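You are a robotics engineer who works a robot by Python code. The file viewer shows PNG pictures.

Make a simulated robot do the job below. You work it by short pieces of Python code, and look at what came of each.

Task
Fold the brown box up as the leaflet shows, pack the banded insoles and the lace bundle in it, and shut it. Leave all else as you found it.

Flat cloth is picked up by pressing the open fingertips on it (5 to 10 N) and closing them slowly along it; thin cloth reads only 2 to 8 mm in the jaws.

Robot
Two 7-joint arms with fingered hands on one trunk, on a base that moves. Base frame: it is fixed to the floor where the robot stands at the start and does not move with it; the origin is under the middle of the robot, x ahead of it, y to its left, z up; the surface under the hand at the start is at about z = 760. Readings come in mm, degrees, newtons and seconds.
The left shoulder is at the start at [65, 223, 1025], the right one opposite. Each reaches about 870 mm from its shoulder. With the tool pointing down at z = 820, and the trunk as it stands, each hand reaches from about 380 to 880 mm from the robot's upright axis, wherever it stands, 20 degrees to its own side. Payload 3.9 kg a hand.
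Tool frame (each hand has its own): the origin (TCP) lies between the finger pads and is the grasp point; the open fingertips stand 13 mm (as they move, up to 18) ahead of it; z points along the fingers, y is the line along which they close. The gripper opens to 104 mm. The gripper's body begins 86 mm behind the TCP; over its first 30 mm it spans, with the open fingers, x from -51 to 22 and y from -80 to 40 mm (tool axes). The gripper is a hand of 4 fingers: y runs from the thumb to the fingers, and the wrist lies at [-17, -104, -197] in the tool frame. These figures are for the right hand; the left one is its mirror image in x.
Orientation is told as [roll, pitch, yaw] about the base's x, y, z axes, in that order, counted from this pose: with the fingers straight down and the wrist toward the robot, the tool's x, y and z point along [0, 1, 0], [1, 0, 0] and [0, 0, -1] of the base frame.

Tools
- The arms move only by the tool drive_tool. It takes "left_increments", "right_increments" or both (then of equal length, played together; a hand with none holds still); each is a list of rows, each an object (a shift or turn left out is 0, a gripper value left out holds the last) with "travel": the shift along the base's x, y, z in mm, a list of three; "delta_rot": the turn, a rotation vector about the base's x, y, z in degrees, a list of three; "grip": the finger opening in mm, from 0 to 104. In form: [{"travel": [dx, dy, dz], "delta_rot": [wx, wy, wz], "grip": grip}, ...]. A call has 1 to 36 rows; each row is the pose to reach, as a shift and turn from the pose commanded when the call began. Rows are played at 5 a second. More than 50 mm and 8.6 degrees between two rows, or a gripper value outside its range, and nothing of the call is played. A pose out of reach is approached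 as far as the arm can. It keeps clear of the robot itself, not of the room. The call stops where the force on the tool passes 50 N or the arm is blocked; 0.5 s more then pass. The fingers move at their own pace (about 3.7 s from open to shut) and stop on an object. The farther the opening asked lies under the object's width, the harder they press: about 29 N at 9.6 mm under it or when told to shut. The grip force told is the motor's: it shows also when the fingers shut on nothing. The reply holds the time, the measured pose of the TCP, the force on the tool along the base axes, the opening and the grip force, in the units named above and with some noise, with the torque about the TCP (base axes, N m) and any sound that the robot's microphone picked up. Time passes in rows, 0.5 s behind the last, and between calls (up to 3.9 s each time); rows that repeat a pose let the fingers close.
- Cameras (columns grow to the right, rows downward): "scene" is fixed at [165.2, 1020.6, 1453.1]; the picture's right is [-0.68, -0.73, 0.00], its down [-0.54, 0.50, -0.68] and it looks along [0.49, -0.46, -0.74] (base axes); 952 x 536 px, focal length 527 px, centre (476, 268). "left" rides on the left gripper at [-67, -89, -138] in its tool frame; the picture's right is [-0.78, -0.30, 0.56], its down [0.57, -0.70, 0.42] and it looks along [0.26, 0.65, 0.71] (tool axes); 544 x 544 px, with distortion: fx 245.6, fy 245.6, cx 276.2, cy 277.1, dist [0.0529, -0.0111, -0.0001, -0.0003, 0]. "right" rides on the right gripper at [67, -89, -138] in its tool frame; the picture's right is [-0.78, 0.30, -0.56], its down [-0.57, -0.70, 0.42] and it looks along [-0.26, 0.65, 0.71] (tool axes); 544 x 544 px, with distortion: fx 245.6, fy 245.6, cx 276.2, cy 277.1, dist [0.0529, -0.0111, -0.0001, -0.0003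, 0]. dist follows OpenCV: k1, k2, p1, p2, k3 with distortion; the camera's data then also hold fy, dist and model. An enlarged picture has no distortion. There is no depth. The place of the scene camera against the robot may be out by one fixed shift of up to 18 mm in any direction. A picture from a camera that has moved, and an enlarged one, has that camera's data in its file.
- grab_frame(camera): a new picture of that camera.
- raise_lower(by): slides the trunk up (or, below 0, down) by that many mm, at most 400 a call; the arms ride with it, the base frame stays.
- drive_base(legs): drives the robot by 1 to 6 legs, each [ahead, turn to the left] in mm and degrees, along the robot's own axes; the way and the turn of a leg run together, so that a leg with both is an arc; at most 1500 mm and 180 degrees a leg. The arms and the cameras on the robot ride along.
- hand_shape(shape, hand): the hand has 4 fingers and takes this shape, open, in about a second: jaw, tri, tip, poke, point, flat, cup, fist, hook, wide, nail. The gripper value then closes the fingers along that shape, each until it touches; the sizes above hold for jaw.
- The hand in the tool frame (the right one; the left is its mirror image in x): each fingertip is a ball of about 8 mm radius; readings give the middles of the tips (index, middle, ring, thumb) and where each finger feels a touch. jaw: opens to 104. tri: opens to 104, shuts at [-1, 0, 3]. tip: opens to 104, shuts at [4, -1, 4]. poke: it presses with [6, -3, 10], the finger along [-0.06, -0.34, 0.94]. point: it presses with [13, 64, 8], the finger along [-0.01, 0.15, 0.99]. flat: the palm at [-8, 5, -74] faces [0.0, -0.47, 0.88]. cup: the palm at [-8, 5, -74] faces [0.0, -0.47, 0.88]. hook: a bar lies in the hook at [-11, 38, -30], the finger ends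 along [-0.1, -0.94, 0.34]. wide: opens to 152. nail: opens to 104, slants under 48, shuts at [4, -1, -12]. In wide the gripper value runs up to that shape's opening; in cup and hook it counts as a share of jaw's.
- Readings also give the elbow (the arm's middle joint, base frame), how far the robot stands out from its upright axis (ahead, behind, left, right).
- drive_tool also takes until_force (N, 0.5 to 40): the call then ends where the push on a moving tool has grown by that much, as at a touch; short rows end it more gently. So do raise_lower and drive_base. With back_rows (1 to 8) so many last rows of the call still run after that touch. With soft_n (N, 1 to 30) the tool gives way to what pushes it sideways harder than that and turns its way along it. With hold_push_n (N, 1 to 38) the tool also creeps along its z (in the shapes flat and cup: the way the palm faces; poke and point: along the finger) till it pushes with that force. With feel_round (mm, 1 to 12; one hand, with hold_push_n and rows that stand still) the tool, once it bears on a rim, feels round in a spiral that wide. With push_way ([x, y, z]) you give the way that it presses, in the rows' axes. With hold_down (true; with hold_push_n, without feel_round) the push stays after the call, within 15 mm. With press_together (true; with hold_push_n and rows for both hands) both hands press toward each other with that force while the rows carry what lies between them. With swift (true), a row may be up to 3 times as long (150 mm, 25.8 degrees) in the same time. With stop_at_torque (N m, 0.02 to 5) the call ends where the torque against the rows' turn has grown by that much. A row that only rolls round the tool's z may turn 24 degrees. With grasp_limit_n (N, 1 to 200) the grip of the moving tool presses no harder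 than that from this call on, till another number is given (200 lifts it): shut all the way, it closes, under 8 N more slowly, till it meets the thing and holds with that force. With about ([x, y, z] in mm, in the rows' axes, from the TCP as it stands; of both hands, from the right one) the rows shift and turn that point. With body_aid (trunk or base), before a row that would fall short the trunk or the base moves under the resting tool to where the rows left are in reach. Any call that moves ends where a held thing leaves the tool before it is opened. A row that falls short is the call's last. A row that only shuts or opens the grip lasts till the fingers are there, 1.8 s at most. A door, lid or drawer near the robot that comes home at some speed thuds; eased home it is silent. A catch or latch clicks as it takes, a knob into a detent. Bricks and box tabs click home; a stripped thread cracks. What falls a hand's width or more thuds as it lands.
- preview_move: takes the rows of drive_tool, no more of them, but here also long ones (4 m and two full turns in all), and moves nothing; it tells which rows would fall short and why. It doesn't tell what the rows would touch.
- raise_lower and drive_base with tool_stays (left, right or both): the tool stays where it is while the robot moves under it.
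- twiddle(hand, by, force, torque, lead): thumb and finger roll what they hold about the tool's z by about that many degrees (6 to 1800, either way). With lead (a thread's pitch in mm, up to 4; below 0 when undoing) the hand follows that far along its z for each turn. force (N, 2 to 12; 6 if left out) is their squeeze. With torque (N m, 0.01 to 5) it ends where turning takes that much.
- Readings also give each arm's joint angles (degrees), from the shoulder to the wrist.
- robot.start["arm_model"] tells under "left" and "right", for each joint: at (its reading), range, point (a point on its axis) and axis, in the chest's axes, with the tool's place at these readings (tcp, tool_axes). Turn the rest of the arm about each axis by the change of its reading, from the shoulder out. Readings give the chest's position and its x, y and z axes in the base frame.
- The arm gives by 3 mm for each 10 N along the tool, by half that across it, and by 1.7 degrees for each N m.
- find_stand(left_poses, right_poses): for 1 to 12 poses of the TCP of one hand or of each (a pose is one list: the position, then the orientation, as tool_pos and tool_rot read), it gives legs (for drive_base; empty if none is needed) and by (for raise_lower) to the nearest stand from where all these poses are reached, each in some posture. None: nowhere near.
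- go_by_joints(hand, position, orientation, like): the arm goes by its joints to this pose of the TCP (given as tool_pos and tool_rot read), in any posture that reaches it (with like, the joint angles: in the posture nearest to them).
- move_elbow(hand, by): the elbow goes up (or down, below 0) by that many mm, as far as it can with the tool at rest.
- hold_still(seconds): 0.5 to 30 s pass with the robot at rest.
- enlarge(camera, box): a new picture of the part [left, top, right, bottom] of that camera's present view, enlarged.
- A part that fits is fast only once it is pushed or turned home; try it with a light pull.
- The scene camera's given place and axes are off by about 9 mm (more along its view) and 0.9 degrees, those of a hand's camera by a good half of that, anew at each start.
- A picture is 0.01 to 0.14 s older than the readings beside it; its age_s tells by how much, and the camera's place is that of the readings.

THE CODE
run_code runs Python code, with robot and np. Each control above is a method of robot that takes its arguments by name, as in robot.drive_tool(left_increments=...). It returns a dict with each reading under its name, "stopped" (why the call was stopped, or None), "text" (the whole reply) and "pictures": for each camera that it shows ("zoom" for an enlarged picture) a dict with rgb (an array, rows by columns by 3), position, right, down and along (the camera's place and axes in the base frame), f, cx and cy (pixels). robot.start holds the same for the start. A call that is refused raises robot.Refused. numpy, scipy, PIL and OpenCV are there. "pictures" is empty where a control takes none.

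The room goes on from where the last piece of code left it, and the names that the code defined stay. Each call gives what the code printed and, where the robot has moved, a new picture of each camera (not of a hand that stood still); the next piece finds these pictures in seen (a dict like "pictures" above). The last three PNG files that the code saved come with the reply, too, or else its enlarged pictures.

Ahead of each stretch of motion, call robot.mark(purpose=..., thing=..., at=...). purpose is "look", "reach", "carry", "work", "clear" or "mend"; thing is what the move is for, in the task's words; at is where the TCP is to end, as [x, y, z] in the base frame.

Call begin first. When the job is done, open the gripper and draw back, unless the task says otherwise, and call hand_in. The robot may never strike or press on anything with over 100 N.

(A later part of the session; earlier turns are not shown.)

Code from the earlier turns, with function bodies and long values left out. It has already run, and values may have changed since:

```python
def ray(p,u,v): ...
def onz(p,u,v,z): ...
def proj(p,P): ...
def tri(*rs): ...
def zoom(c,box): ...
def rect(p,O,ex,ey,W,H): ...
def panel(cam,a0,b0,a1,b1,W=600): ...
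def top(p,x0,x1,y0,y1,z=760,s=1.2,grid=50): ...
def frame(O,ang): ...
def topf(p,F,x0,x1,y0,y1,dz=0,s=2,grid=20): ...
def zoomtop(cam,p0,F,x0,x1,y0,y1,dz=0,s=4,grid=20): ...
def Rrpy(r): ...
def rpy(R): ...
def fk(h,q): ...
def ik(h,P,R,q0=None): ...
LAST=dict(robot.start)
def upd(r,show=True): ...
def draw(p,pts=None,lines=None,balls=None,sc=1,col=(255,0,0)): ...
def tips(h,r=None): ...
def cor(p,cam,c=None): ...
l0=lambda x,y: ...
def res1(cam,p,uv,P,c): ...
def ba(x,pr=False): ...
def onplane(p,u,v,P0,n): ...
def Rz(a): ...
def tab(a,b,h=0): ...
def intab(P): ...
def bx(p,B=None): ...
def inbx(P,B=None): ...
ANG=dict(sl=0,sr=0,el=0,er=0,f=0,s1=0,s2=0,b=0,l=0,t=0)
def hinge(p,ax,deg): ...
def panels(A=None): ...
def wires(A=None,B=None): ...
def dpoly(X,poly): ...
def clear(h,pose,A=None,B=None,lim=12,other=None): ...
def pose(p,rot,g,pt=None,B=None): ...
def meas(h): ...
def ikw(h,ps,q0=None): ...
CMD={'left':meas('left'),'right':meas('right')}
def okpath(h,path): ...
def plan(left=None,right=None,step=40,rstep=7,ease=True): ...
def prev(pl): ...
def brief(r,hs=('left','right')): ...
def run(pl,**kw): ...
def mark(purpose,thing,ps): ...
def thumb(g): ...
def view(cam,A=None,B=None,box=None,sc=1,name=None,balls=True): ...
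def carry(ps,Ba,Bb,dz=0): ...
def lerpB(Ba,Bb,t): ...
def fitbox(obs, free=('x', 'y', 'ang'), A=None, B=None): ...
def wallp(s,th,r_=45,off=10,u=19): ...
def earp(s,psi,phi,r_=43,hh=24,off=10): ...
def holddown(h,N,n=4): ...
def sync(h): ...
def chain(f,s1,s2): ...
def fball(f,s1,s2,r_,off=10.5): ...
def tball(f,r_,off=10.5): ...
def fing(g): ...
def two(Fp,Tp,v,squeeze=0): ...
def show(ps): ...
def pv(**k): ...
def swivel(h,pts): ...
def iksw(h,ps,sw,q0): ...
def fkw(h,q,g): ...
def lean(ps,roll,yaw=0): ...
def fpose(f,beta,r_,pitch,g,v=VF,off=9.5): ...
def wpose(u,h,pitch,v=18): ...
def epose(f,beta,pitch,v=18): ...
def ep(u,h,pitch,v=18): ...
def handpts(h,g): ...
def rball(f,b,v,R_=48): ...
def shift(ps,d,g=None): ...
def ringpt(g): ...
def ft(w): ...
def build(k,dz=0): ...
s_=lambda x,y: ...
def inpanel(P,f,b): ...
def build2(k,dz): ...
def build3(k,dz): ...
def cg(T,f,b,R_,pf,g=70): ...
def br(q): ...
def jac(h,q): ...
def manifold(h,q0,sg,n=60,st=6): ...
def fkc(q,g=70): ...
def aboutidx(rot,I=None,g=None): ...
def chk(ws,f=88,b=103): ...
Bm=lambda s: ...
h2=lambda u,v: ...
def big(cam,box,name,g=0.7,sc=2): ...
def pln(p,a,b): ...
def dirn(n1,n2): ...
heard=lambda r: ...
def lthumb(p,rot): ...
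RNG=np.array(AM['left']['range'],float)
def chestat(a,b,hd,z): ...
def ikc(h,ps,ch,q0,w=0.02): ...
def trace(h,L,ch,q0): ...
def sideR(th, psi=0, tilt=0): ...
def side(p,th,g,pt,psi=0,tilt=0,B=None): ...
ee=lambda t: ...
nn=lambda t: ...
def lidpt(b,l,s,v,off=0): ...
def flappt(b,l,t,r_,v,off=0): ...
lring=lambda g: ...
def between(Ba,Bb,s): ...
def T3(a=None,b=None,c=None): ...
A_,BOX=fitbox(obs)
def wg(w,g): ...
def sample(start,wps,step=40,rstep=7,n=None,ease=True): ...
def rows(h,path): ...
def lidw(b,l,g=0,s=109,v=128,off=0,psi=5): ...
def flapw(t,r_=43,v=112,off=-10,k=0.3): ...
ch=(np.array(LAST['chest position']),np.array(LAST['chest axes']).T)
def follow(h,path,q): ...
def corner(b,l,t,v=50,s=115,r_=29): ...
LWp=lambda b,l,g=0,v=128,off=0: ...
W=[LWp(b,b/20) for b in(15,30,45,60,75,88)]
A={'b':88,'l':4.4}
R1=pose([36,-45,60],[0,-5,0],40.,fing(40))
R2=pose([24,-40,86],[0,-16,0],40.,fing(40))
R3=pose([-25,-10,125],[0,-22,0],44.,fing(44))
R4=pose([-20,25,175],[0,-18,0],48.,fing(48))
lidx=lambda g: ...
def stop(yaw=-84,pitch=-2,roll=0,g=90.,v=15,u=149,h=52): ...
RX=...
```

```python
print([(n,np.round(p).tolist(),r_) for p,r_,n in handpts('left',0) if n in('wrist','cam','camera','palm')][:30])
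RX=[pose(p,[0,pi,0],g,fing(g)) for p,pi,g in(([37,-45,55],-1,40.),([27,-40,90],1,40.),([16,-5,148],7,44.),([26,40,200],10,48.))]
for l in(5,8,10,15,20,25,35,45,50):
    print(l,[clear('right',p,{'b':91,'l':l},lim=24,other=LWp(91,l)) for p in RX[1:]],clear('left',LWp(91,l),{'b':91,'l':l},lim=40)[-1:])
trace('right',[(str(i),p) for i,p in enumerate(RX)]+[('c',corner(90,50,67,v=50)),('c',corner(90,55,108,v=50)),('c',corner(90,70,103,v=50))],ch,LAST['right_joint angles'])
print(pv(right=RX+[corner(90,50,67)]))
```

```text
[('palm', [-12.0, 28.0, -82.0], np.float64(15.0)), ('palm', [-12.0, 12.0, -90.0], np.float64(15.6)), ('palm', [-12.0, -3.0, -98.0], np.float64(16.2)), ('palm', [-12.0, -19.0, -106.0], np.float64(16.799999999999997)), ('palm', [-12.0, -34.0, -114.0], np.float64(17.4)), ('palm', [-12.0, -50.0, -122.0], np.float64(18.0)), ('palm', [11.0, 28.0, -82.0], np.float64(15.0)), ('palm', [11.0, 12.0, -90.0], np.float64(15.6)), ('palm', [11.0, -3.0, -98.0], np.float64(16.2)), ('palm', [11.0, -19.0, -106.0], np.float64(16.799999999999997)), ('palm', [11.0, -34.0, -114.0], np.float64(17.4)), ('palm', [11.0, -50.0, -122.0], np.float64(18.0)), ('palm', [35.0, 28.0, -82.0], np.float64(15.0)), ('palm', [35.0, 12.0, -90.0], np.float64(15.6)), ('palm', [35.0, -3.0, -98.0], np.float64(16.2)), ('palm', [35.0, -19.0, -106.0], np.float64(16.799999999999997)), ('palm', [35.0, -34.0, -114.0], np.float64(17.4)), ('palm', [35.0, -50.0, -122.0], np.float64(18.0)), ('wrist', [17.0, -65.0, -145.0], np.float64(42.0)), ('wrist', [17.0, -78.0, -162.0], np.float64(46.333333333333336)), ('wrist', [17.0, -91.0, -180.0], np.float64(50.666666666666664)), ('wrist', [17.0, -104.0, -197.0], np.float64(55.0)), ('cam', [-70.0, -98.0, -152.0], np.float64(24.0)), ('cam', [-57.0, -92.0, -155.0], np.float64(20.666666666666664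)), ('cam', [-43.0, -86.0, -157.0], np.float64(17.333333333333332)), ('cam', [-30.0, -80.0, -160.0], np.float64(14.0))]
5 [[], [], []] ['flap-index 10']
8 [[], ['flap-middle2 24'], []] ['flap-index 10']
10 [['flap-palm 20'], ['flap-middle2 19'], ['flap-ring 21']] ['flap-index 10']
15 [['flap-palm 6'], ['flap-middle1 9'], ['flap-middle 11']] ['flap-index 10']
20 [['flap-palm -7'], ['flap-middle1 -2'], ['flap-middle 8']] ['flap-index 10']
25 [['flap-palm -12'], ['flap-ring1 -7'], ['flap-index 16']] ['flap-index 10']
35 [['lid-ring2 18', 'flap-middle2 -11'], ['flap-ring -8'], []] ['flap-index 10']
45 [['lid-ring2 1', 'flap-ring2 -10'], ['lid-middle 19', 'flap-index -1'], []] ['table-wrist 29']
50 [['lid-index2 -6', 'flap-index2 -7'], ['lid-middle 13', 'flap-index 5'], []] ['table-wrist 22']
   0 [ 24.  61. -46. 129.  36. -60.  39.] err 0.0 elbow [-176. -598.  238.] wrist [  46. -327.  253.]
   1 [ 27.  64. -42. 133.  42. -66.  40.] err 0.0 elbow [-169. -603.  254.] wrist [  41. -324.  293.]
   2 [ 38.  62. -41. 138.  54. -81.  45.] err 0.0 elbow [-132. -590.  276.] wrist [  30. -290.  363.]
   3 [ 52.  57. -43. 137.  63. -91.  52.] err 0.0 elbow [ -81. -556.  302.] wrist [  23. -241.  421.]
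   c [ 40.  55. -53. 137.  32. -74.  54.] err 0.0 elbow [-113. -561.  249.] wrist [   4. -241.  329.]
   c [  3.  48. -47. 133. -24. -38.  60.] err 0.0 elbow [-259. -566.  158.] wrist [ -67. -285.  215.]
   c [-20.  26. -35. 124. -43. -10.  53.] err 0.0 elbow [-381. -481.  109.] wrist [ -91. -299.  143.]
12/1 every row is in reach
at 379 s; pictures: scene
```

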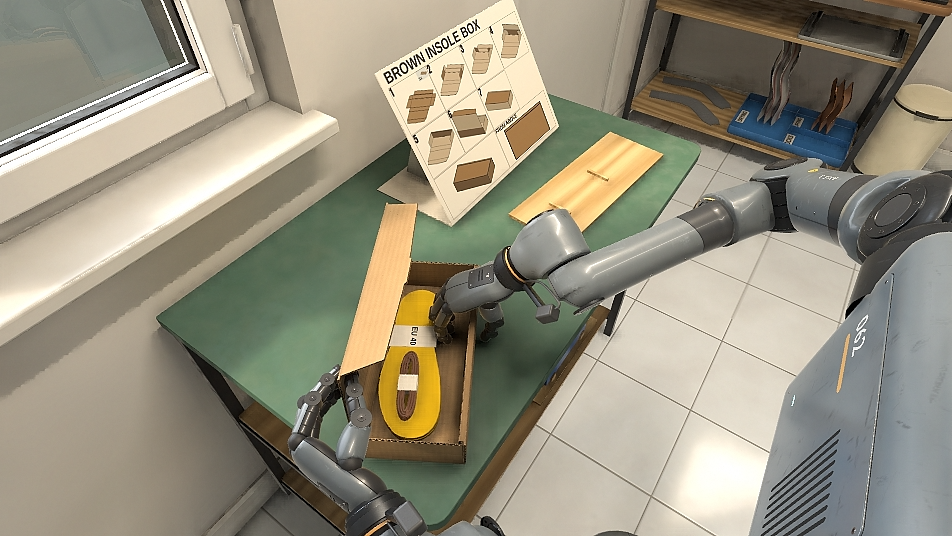

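```python
sync('right')
RX[-1]=pose([24,42,206],[0,10,0],48.,fing(48))
pl=plan(right=[shift(p,[1,0,19]) for p in RX],step=28)
n=len(pl['right'])
Lt=[shift(LWp(88+3*min(1,(i+1)/3),4.4+0.6*min(1,(i+1)/3)),np.array([-2.7,1.3,2.2])*min(1,(i+1)/2)) for i in range(n)]
pl['left']=Lt
mark('clear','brown box (tray)',RX[-1])
r=run(pl);sync('right')
A={'b':90,'l':5}
ps=view('scene',A,box=[200,200,590,480],name='s0.png',sc=2);pl_=view('left',A,name='l0.png',sc=2)
```

```text
t 381.4 stopped: None {'left_touch': [[-7.6, 3.7, 4.0], [9.5, 0.1, 3.3], [29.3, -3.3, -0.1], [-0.3, -3.4, 1.8]], "left joints allow a turn about the tool's z of": [360.0, -130.0], "right joints allow a turn about the tool's z of": [150.0, -220.0]}
  left box [126.  132.8 166.2] rot [-95.   -5.5   0.2] F(box) [ 0.2  0.9 -1.2] gap 0.0 gf 28.8 err [ 3.7  0.  -1. ]
    tips [[131.9, 129.8, 173.7], [132.5, 129.3, 155.6], [132.3, 131.5, 136.7], [119.1, 131.1, 167.1]] q [-16.  15. -25. 120.  -5.  -1. 101.]
  right box [-11.2  40.5 217. ] rot [-0.3  9.7  0. ] F(box) [ 1.1 -0.1 -0.8] gap 47.3 gf 0.1 err [0. 0. 0.]
    tips [[19.1, 50.3, 207.7], [19.1, 29.7, 208.0], [21.4, 8.3, 210.1], [-44.4, 41.1, 218.6]] q [ 51.  56. -40. 138.  64. -94.  52.]
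at 381 s; pictures: scene, right, left, s0.png, l0.png
```

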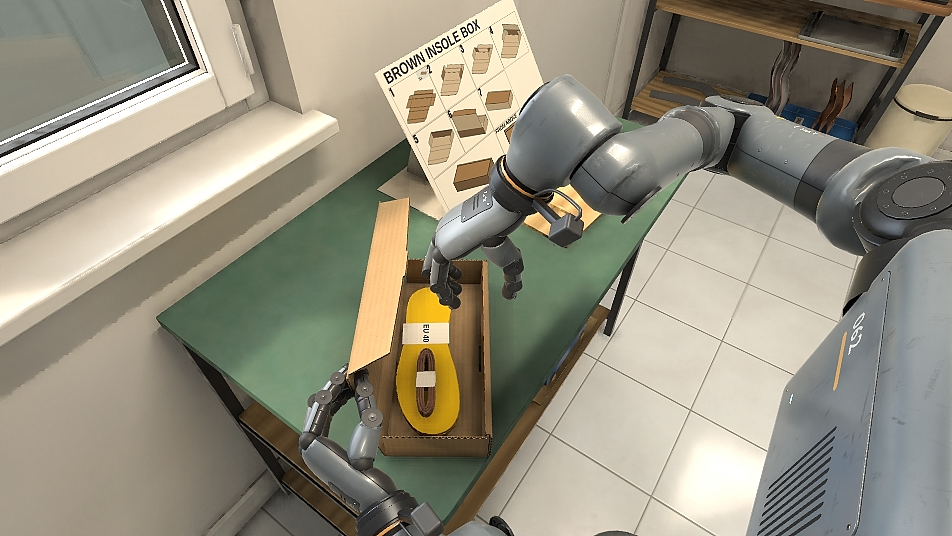

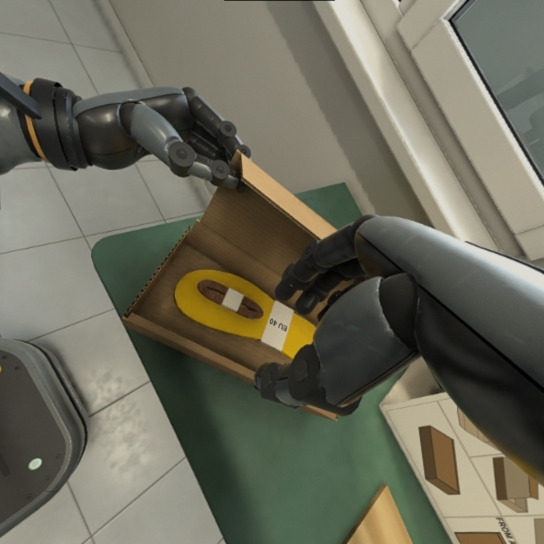

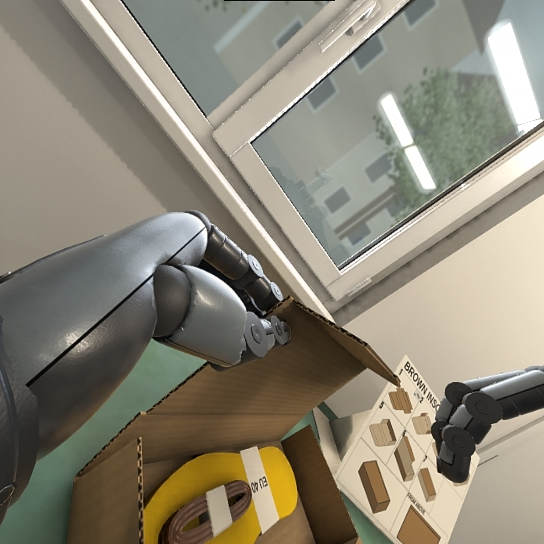

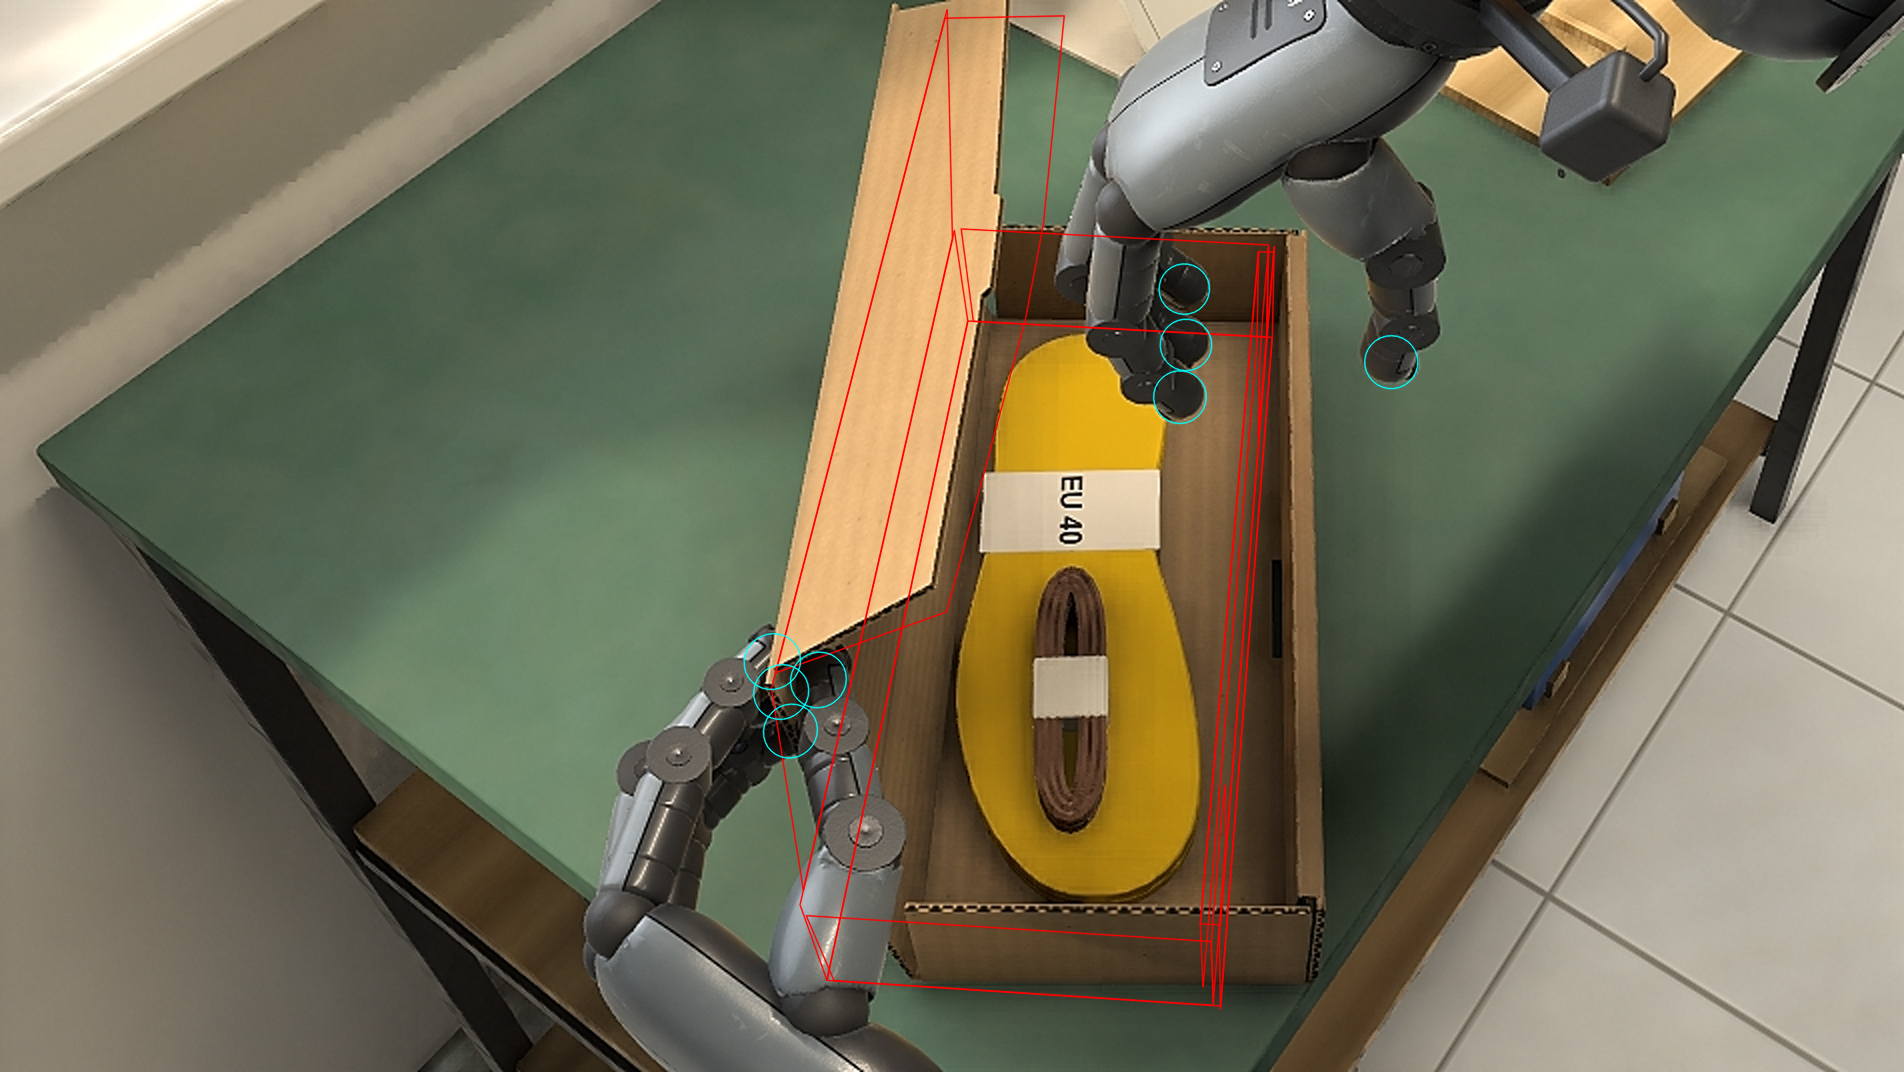

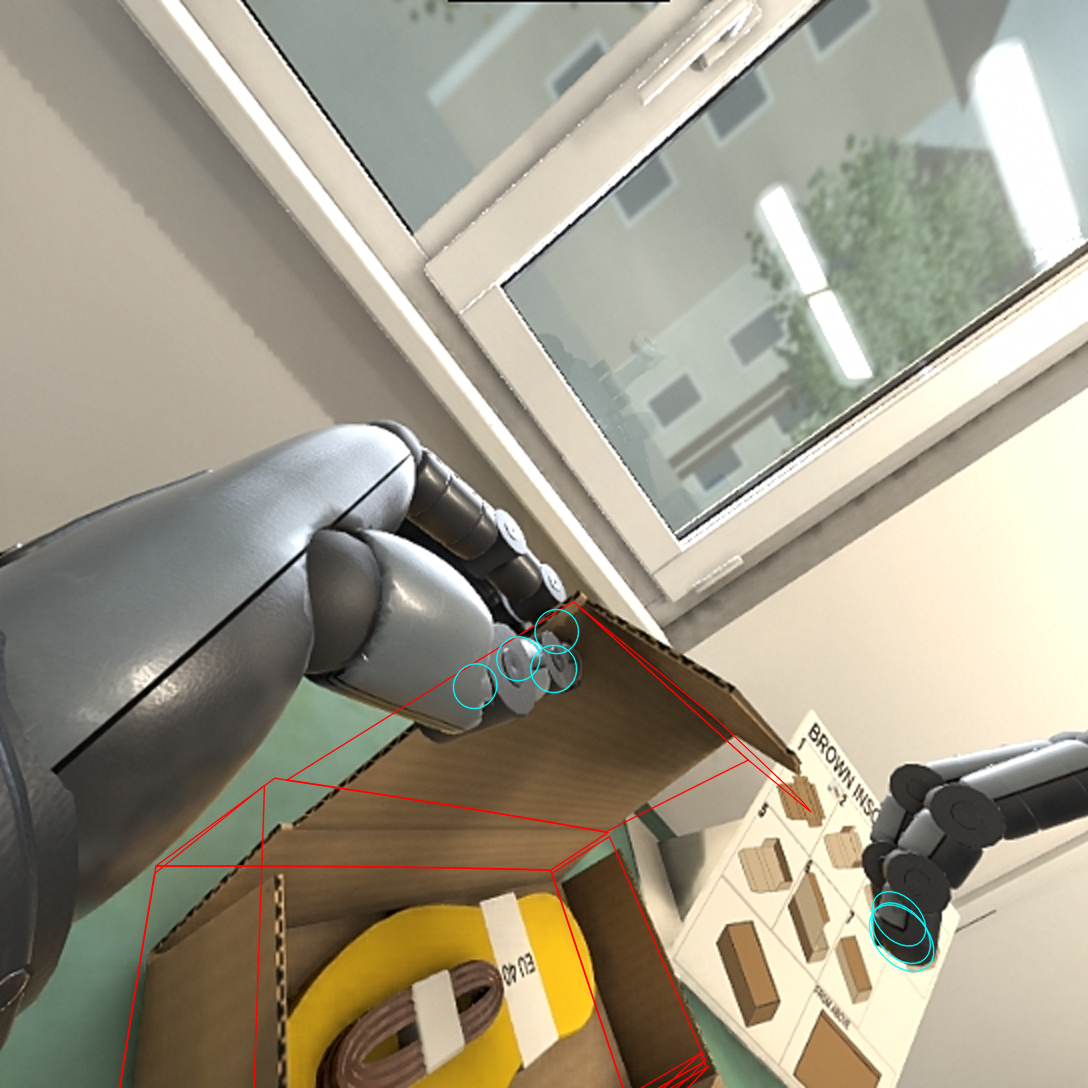

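```python
OLD=dict(BOX)
pr=view('right',A,name='r0.png',sc=2)
obs=[(ps,h2(1313,981),'front',0),(ps,h2(906,906),'sidel',2),(ps,h2(1321,907),'front',1),(ps,h2(1304,233),'front',2),(ps,h2(769,684),'lid',1),(ps,h2(896,7),'lid',2),(ps,h2(935,589),'flap',1),(pl_,h2(151,952),'back',0),(pl_,h2(281,828),'back',1),(pl_,h2(280,876),'sidel',2),(pl_,h2(574,599),'lid',1),(pl_,h2(614,852),'sider',2),(pl_,h2(797,772),'flap',4)]
A,B=fitbox(obs,('x','y','z','ang','b','l','t'),A)
print(A,inbx(B['O']),[intab(bx(p,B)) for p in([0,153,0],[137,153,0],[0,-153,0])])
view('scene',A,B,box=[200,190,590,480],name='s0.png',sc=2);view('right',A,B,name='r0.png',sc=2);view('left',A,B,name='l0.png',sc=2);
```

```text
fit {'x': np.float64(-7.7), 'y': np.float64(-22.3), 'z': np.float64(1.4), 'ang': np.float64(3.6), 'b': np.float64(-12.7), 'l': np.float64(4.4), 't': np.float64(-0.3)} res [-1.1 -0.1 -1.6  1.6 -2.  -0.4 -1.  -2.6 -0.3 -0.2  0.1 -0.8 -2.1 -1.6
 -0.1  3.7 -1.   0.1 -2.5  0.8  0.   0.4  3.3 -1.2 -0.1  2.1]
{'sl': 87, 'sr': 88, 'el': 90, 'er': 90, 'f': 90, 's1': 92, 's2': 88, 'b': np.float64(77.3153974526377), 'l': np.float64(9.382645548848593), 't': np.float64(66.71160729276671)} [-20.9 -10.9   1.4] [array([  -1.1, -117.6,    1.4]), array([111.4, -39.5,   1.4]), array([ 173.5, -368.9,    1.4])]
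at 381 s; pictures: s0.png, r0.png, l0.png
```

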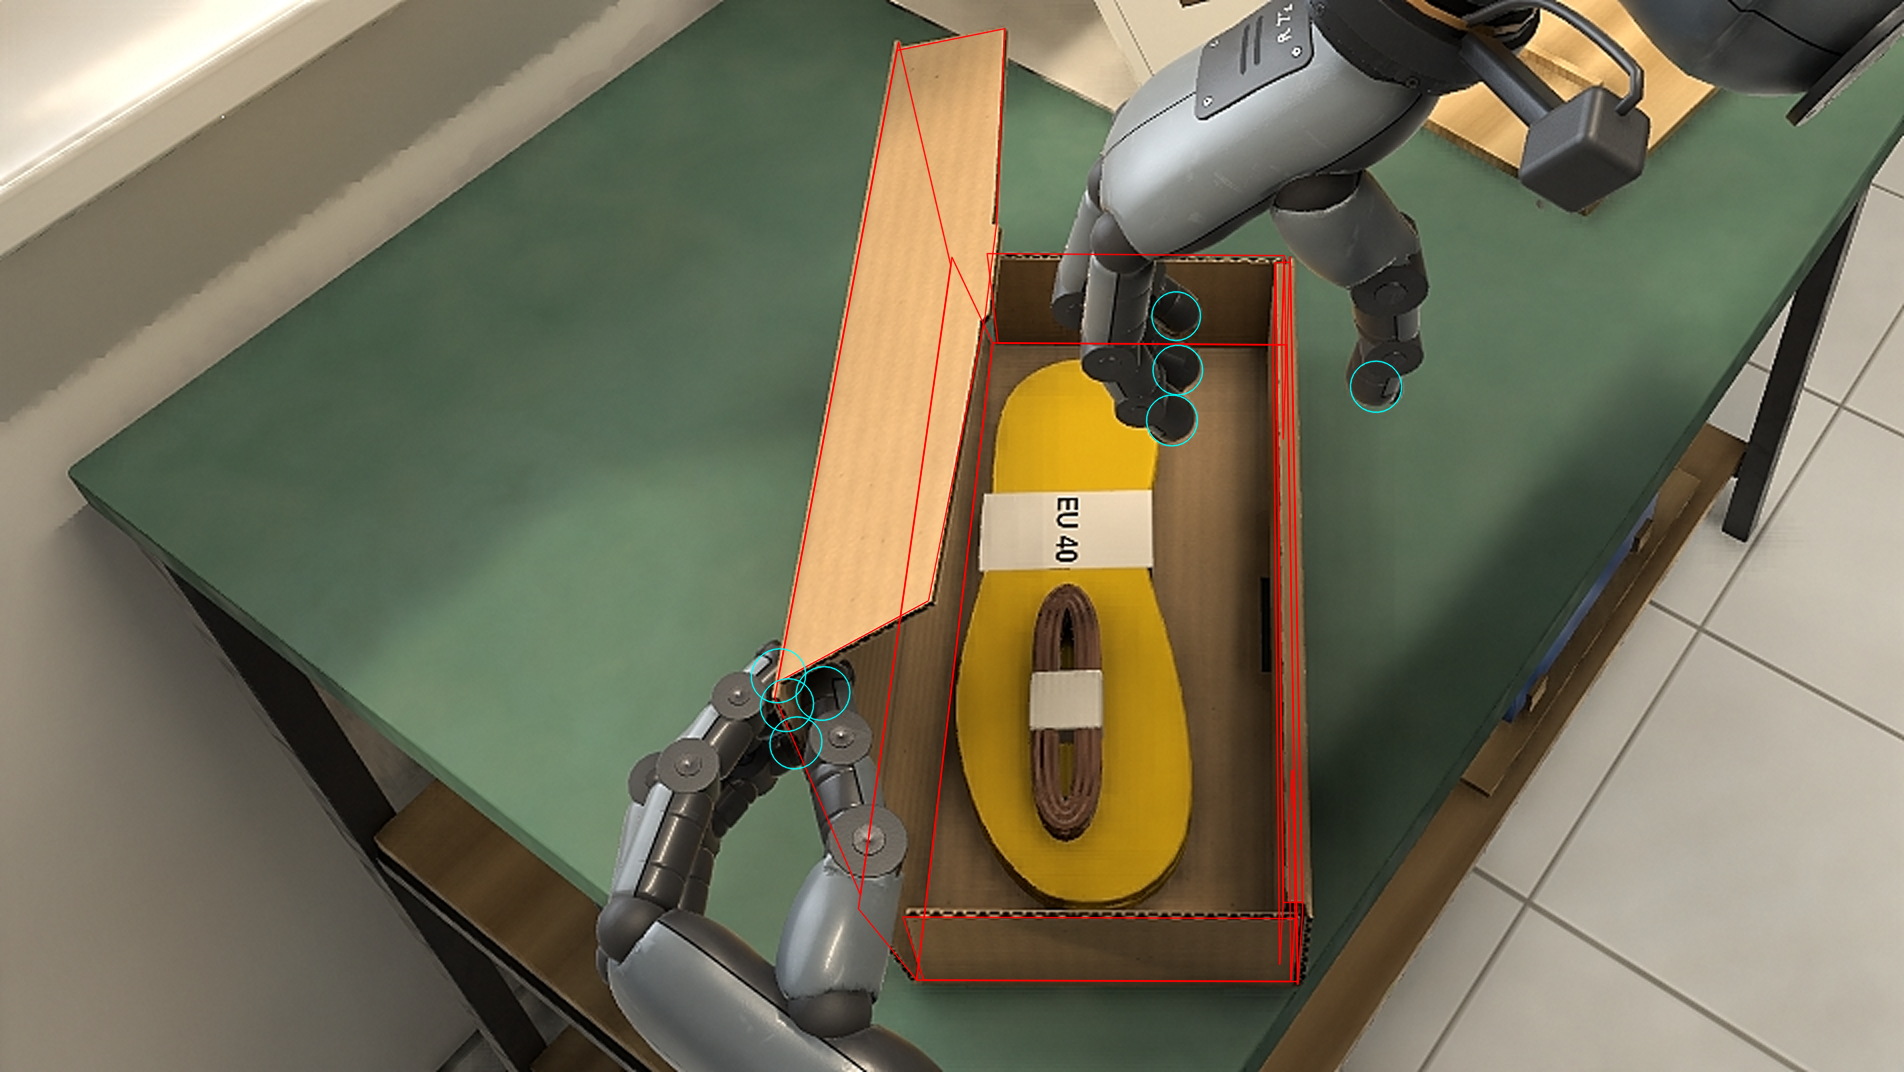

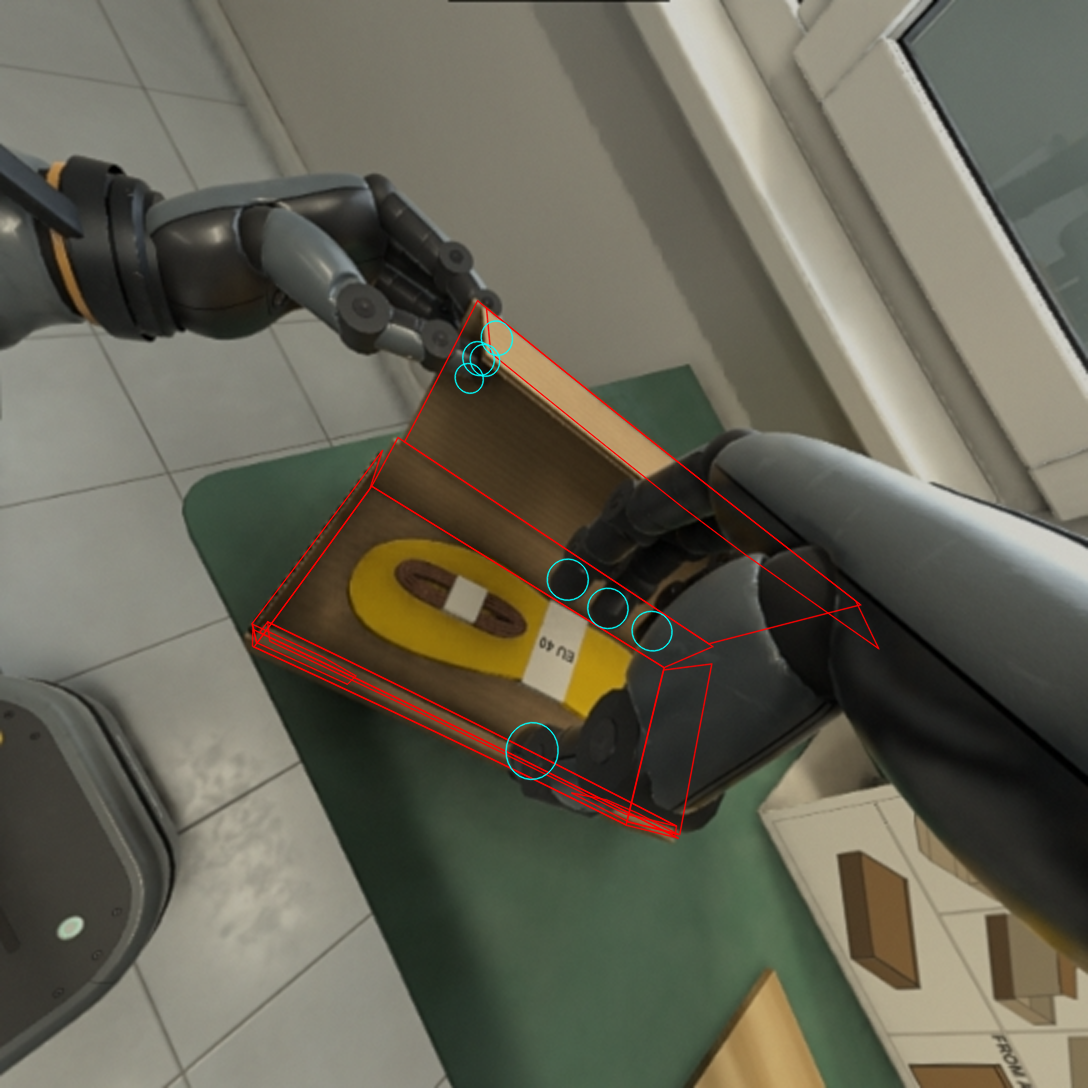

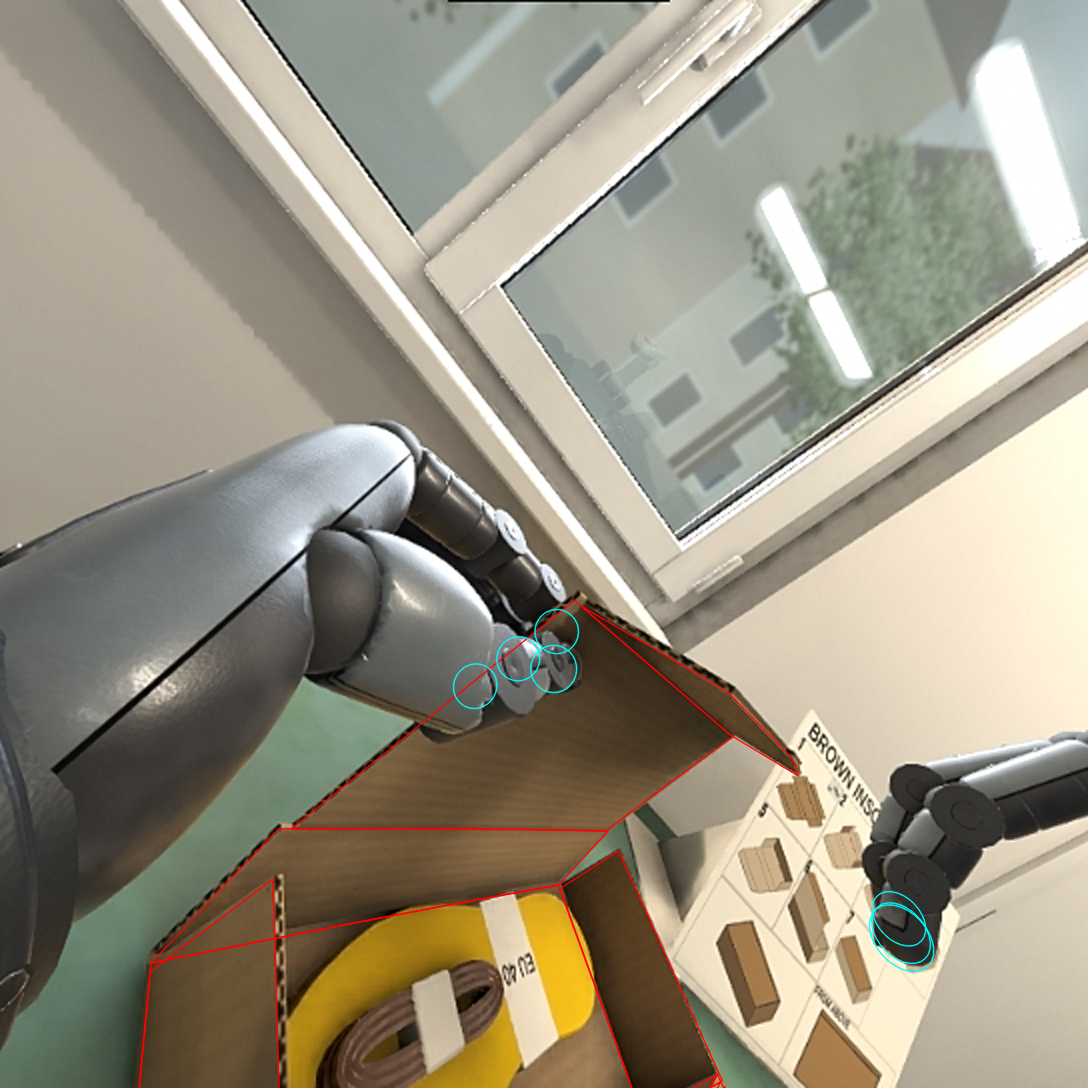

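```python
sd=lambda p,th:side(p,th,0,[0,0,3.5],5,0,OLD)
W=[sd([124,127,162],102),sd([112,118,156],114),sd([97,108,149],125),sd([82,100,141],135)]
for p in W: print(clear('left',p,{'b':0,'l':0},lim=45,other=CMD['right'])[-2:])
print(pv(left=W))
sync('left')
mark('work','brown box (fold the lid forward)',W[-1])
r=run(plan(left=W,step=9,rstep=5))
ps=view('scene',{'b':80,'l':50},box=[200,190,590,480],name='s0.png',sc=2);pr=view('right',{'b':80,'l':50},name='r0.png',sc=2);pl_=view('left',{'b':80,'l':50},name='l0.png',sc=2);
```

```text
[]
[]
['table-wrist 34']
['table-wrist 16']
9/1 every row is in reach
t 384.1 stopped: None {'left_touch': [[-8.0, 4.4, 4.6], [10.6, -0.4, 3.5], [27.7, -4.6, -0.7], [-0.4, -1.1, 2.2]], "left joints allow a turn about the tool's z of": [360.0, -180.0]}
  left box [ 80.5 105.1 142.6] rot [-95.1 -45.2   0.3] F(box) [-0.4  1.3  4.5] gap 0.0 gf 28.8 err [-1.7  1.6  1.8]
    tips [[81.6, 101.6, 153.5], [92.2, 101.5, 138.6], [103.5, 103.3, 123.0], [75.4, 103.2, 139.2]] q [-13.  11. -26. 102. -14.  35.  74.]
  right box [-12.2  40.7 217.2] rot [-0.2  9.7  0. ] F(box) [-0.1 -0.1  0.7] gap 47.3 gf 0.0 err [-1.1  0.2  0.2]
    tips [[18.0, 50.5, 207.9], [18.0, 29.9, 208.2], [20.4, 8.5, 210.2], [-45.4, 41.3, 218.8]] q [ 51.  56. -40. 138.  64. -94.  52.]
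at 384 s; pictures: scene, left, s0.png, r0.png, l0.png
```

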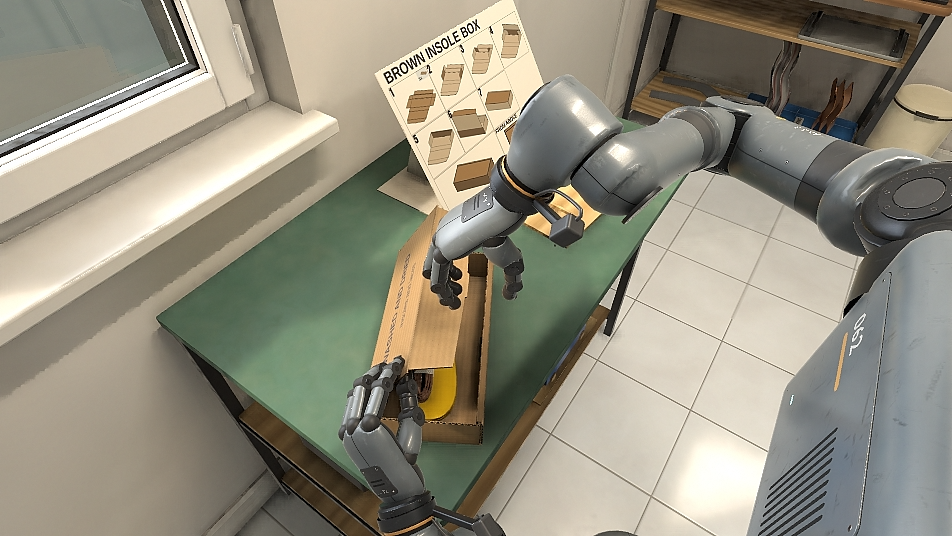

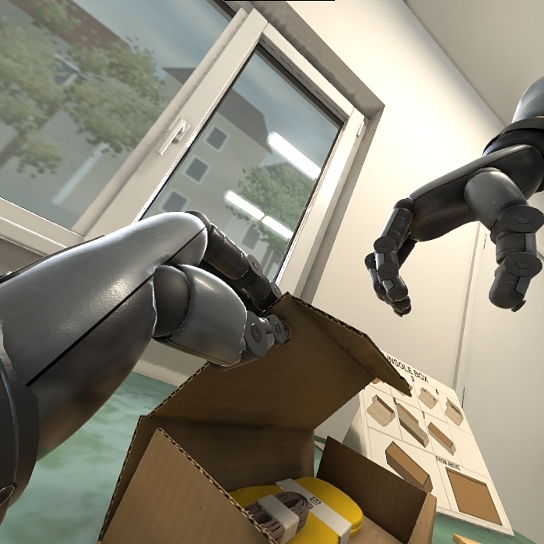

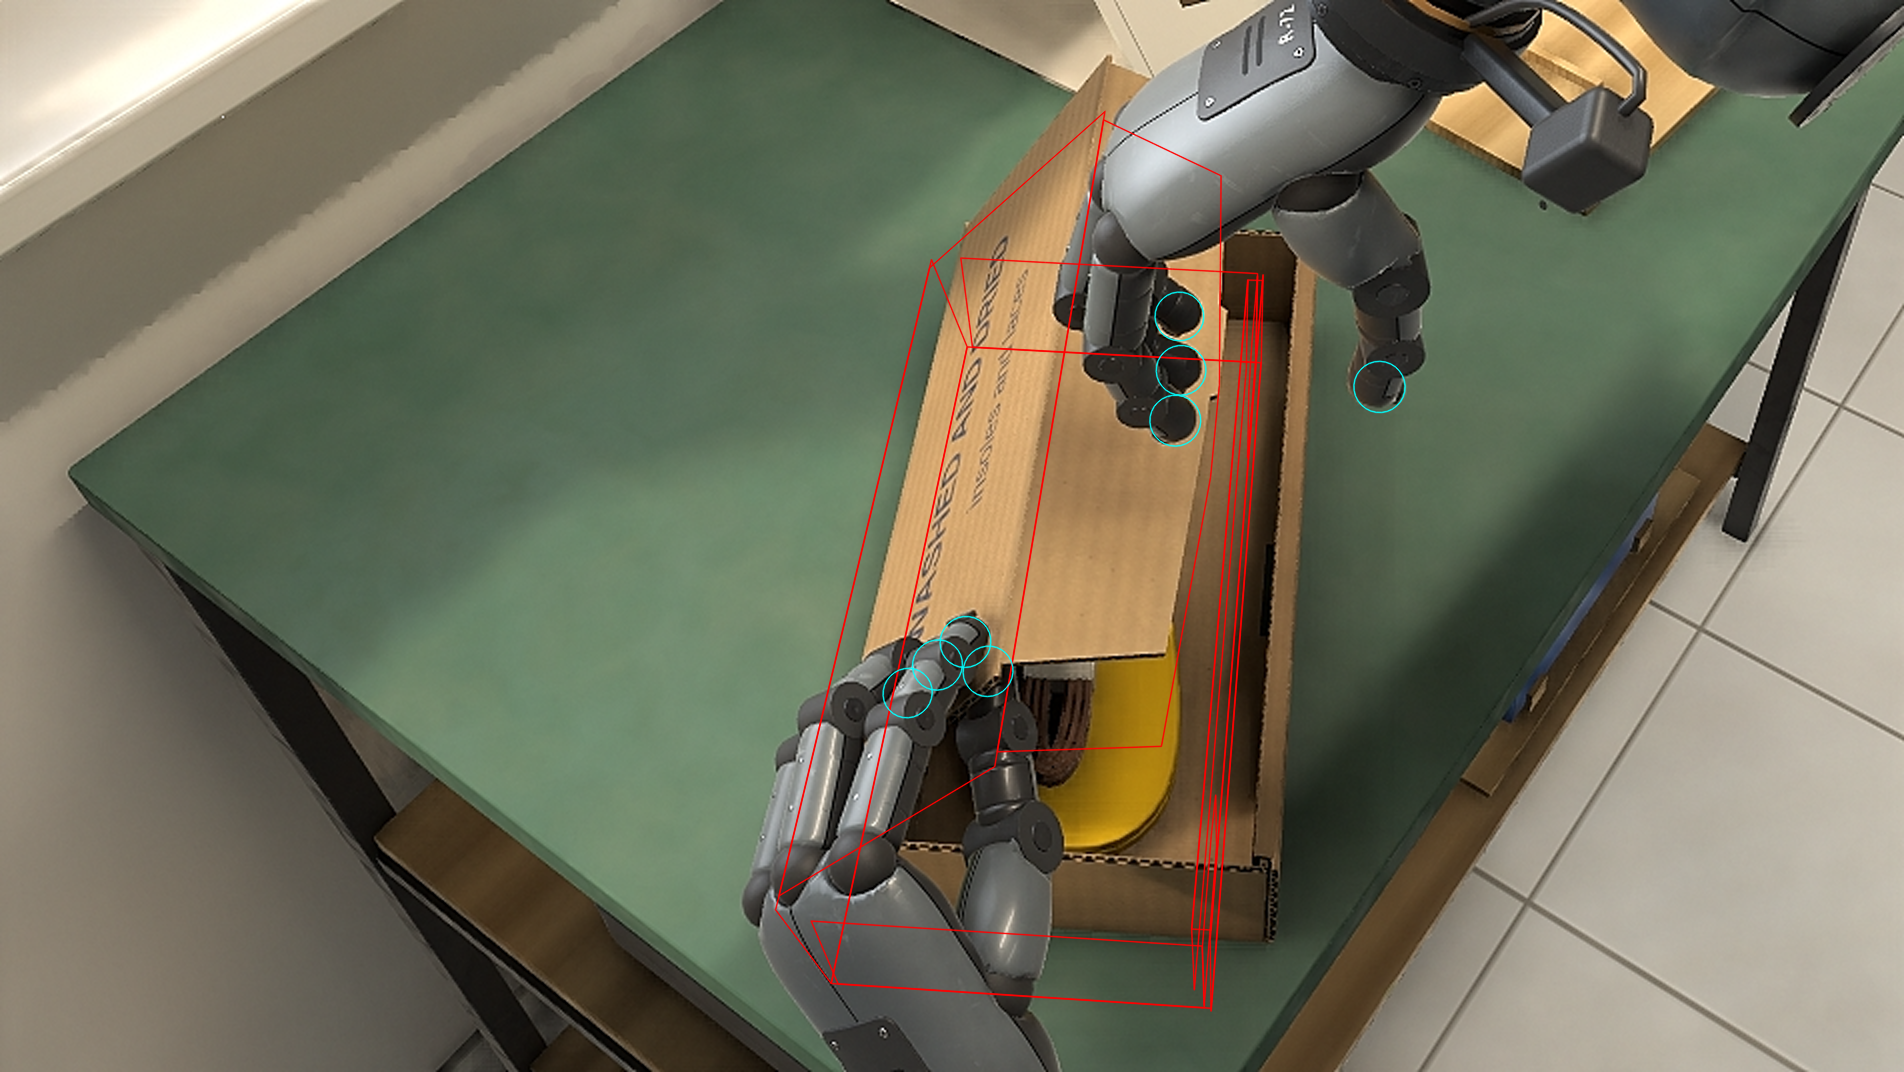

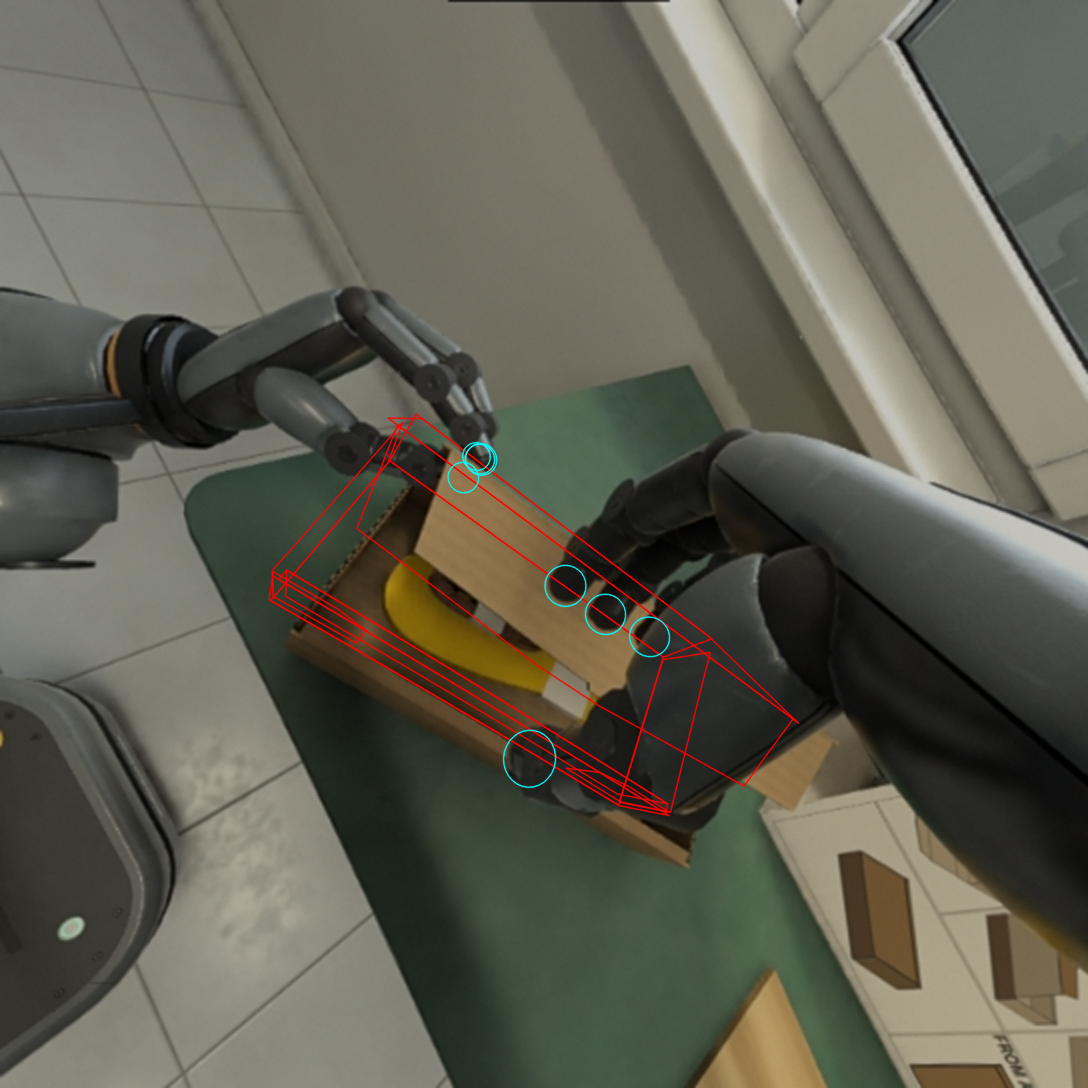

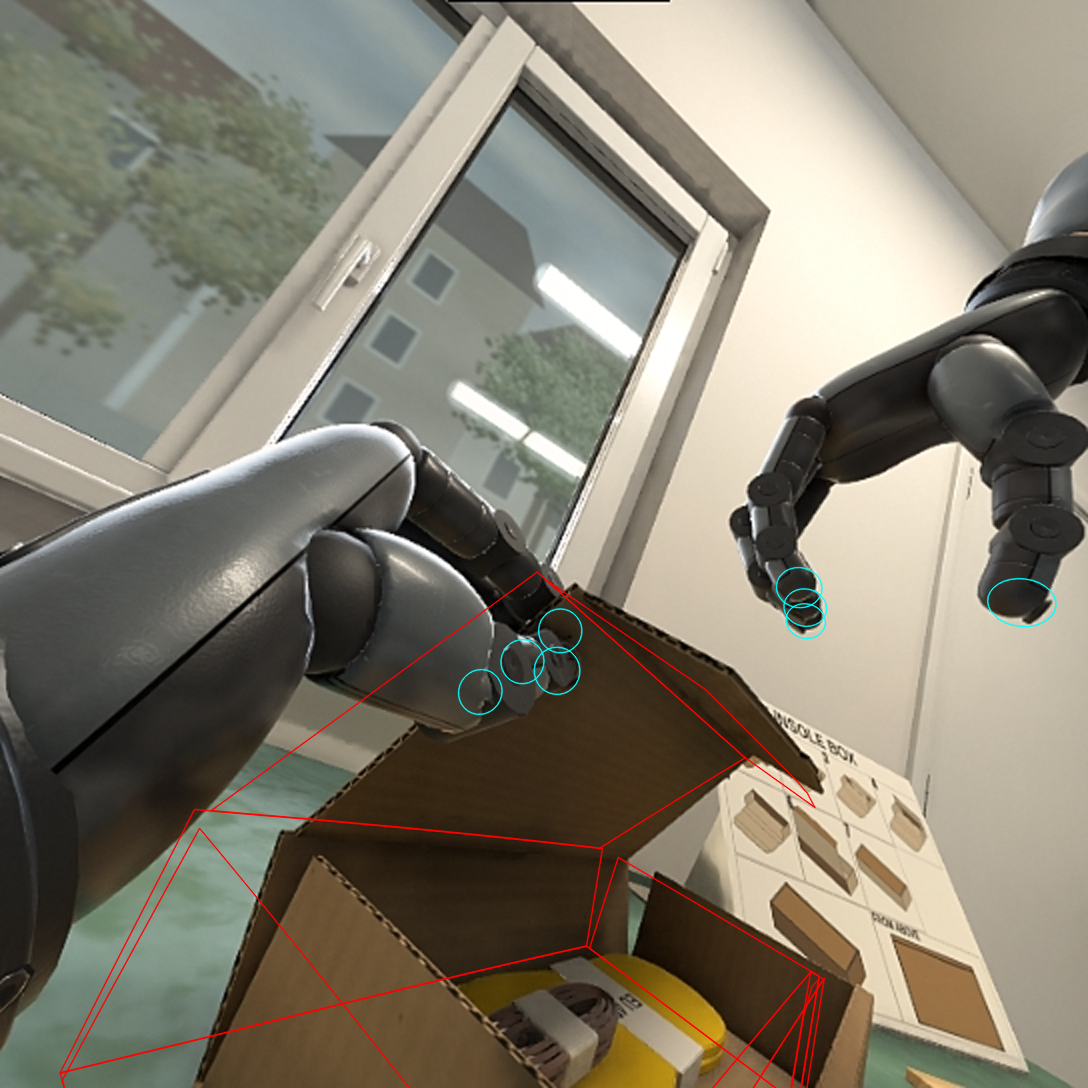

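```python
obs=[(ps,h2(1270,940),'front',0),(ps,h2(1276,870),'front',1),(ps,h2(997,678),'lid',1),(ps,h2(1110,59),'lid',2),(ps,h2(1165,655),'flap',1),(ps,h2(968,224),'back',2),(pl_,h2(283,832),'back',1),(pl_,h2(319,857),'sidel',2),(pl_,h2(572,586),'lid',1),(pl_,h2(655,872),'sider',2),(pl_,h2(733,667),'flap',1),(pl_,h2(821,793),'flap',4),(pr,h2(289,651),'front',0),(pr,h2(689,866),'front',2),(pr,h2(415,553),'flap',1),(pr,h2(794,809),'flap',4),(pr,h2(838,741),'lid',2)]
A,B=fitbox(obs,('x','y','ang','b','l','t'),{'b':80,'l':50})
print(A,inbx(B['O']),[intab(bx(p,B)) for p in([0,153,0],[137,153,0],[0,-153,0],[137,-153,0])])
BOX.update(B);ANG.update(A)
view('scene',box=[200,190,590,480],name='s0.png',sc=2);view('right',name='r0.png',sc=2);view('left',name='l0.png',sc=2);
print(inbx(tips('left')),inbx(tips('right')),np.array(LAST['left_ft_torque'])@Rz(BOX['ang']) if 'left_ft_torque' in LAST else [k for k in LAST if 'torq' in k])
```

```text
fit {'x': np.float64(3.1), 'y': np.float64(-33.6), 'ang': np.float64(-0.3), 'b': np.float64(-10.7), 'l': np.float64(3.7), 't': np.float64(0.2)} res [ 0.3  0.9 -0.7 -0.4 -0.4 -0.5 -1.2 -1.6 -0.7 -1.3 -0.9 -1.2  0.2  1.9
 -1.   1.9  2.   1.3  1.2  0.6  0.7  1.9  0.4 -0.7 -1.9 -2.4 -0.6 -1.
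  0.7 -0.9 -0.3 -0.1 -0.8  0.3]
{'sl': 87, 'sr': 88, 'el': 90, 'er': 90, 'f': 90, 's1': 92, 's2': 88, 'b': np.float64(69.2616196429689), 'l': np.float64(53.746555491398695), 't': np.float64(67.20010864562818)} [-20.8 -26.6   0. ] [array([  15.7, -125.4,    0. ]), array([133.2, -54.9,   0. ]), array([ 173.1, -387.8,    0. ]), array([ 290.6, -317.4,    0. ])]
[[101.8 128.7 153.5]
 [112.4 128.7 138.6]
 [123.7 130.5 123. ]
 [ 95.6 130.2 139.2]] [[ 38.5  77.3 207.9]
 [ 38.5  56.7 208.2]
 [ 41.   35.3 210.2]
 [-24.9  67.8 218.8]] [-0.1  0.   0. ]
at 384 s; pictures: s0.png, r0.png, l0.png
```

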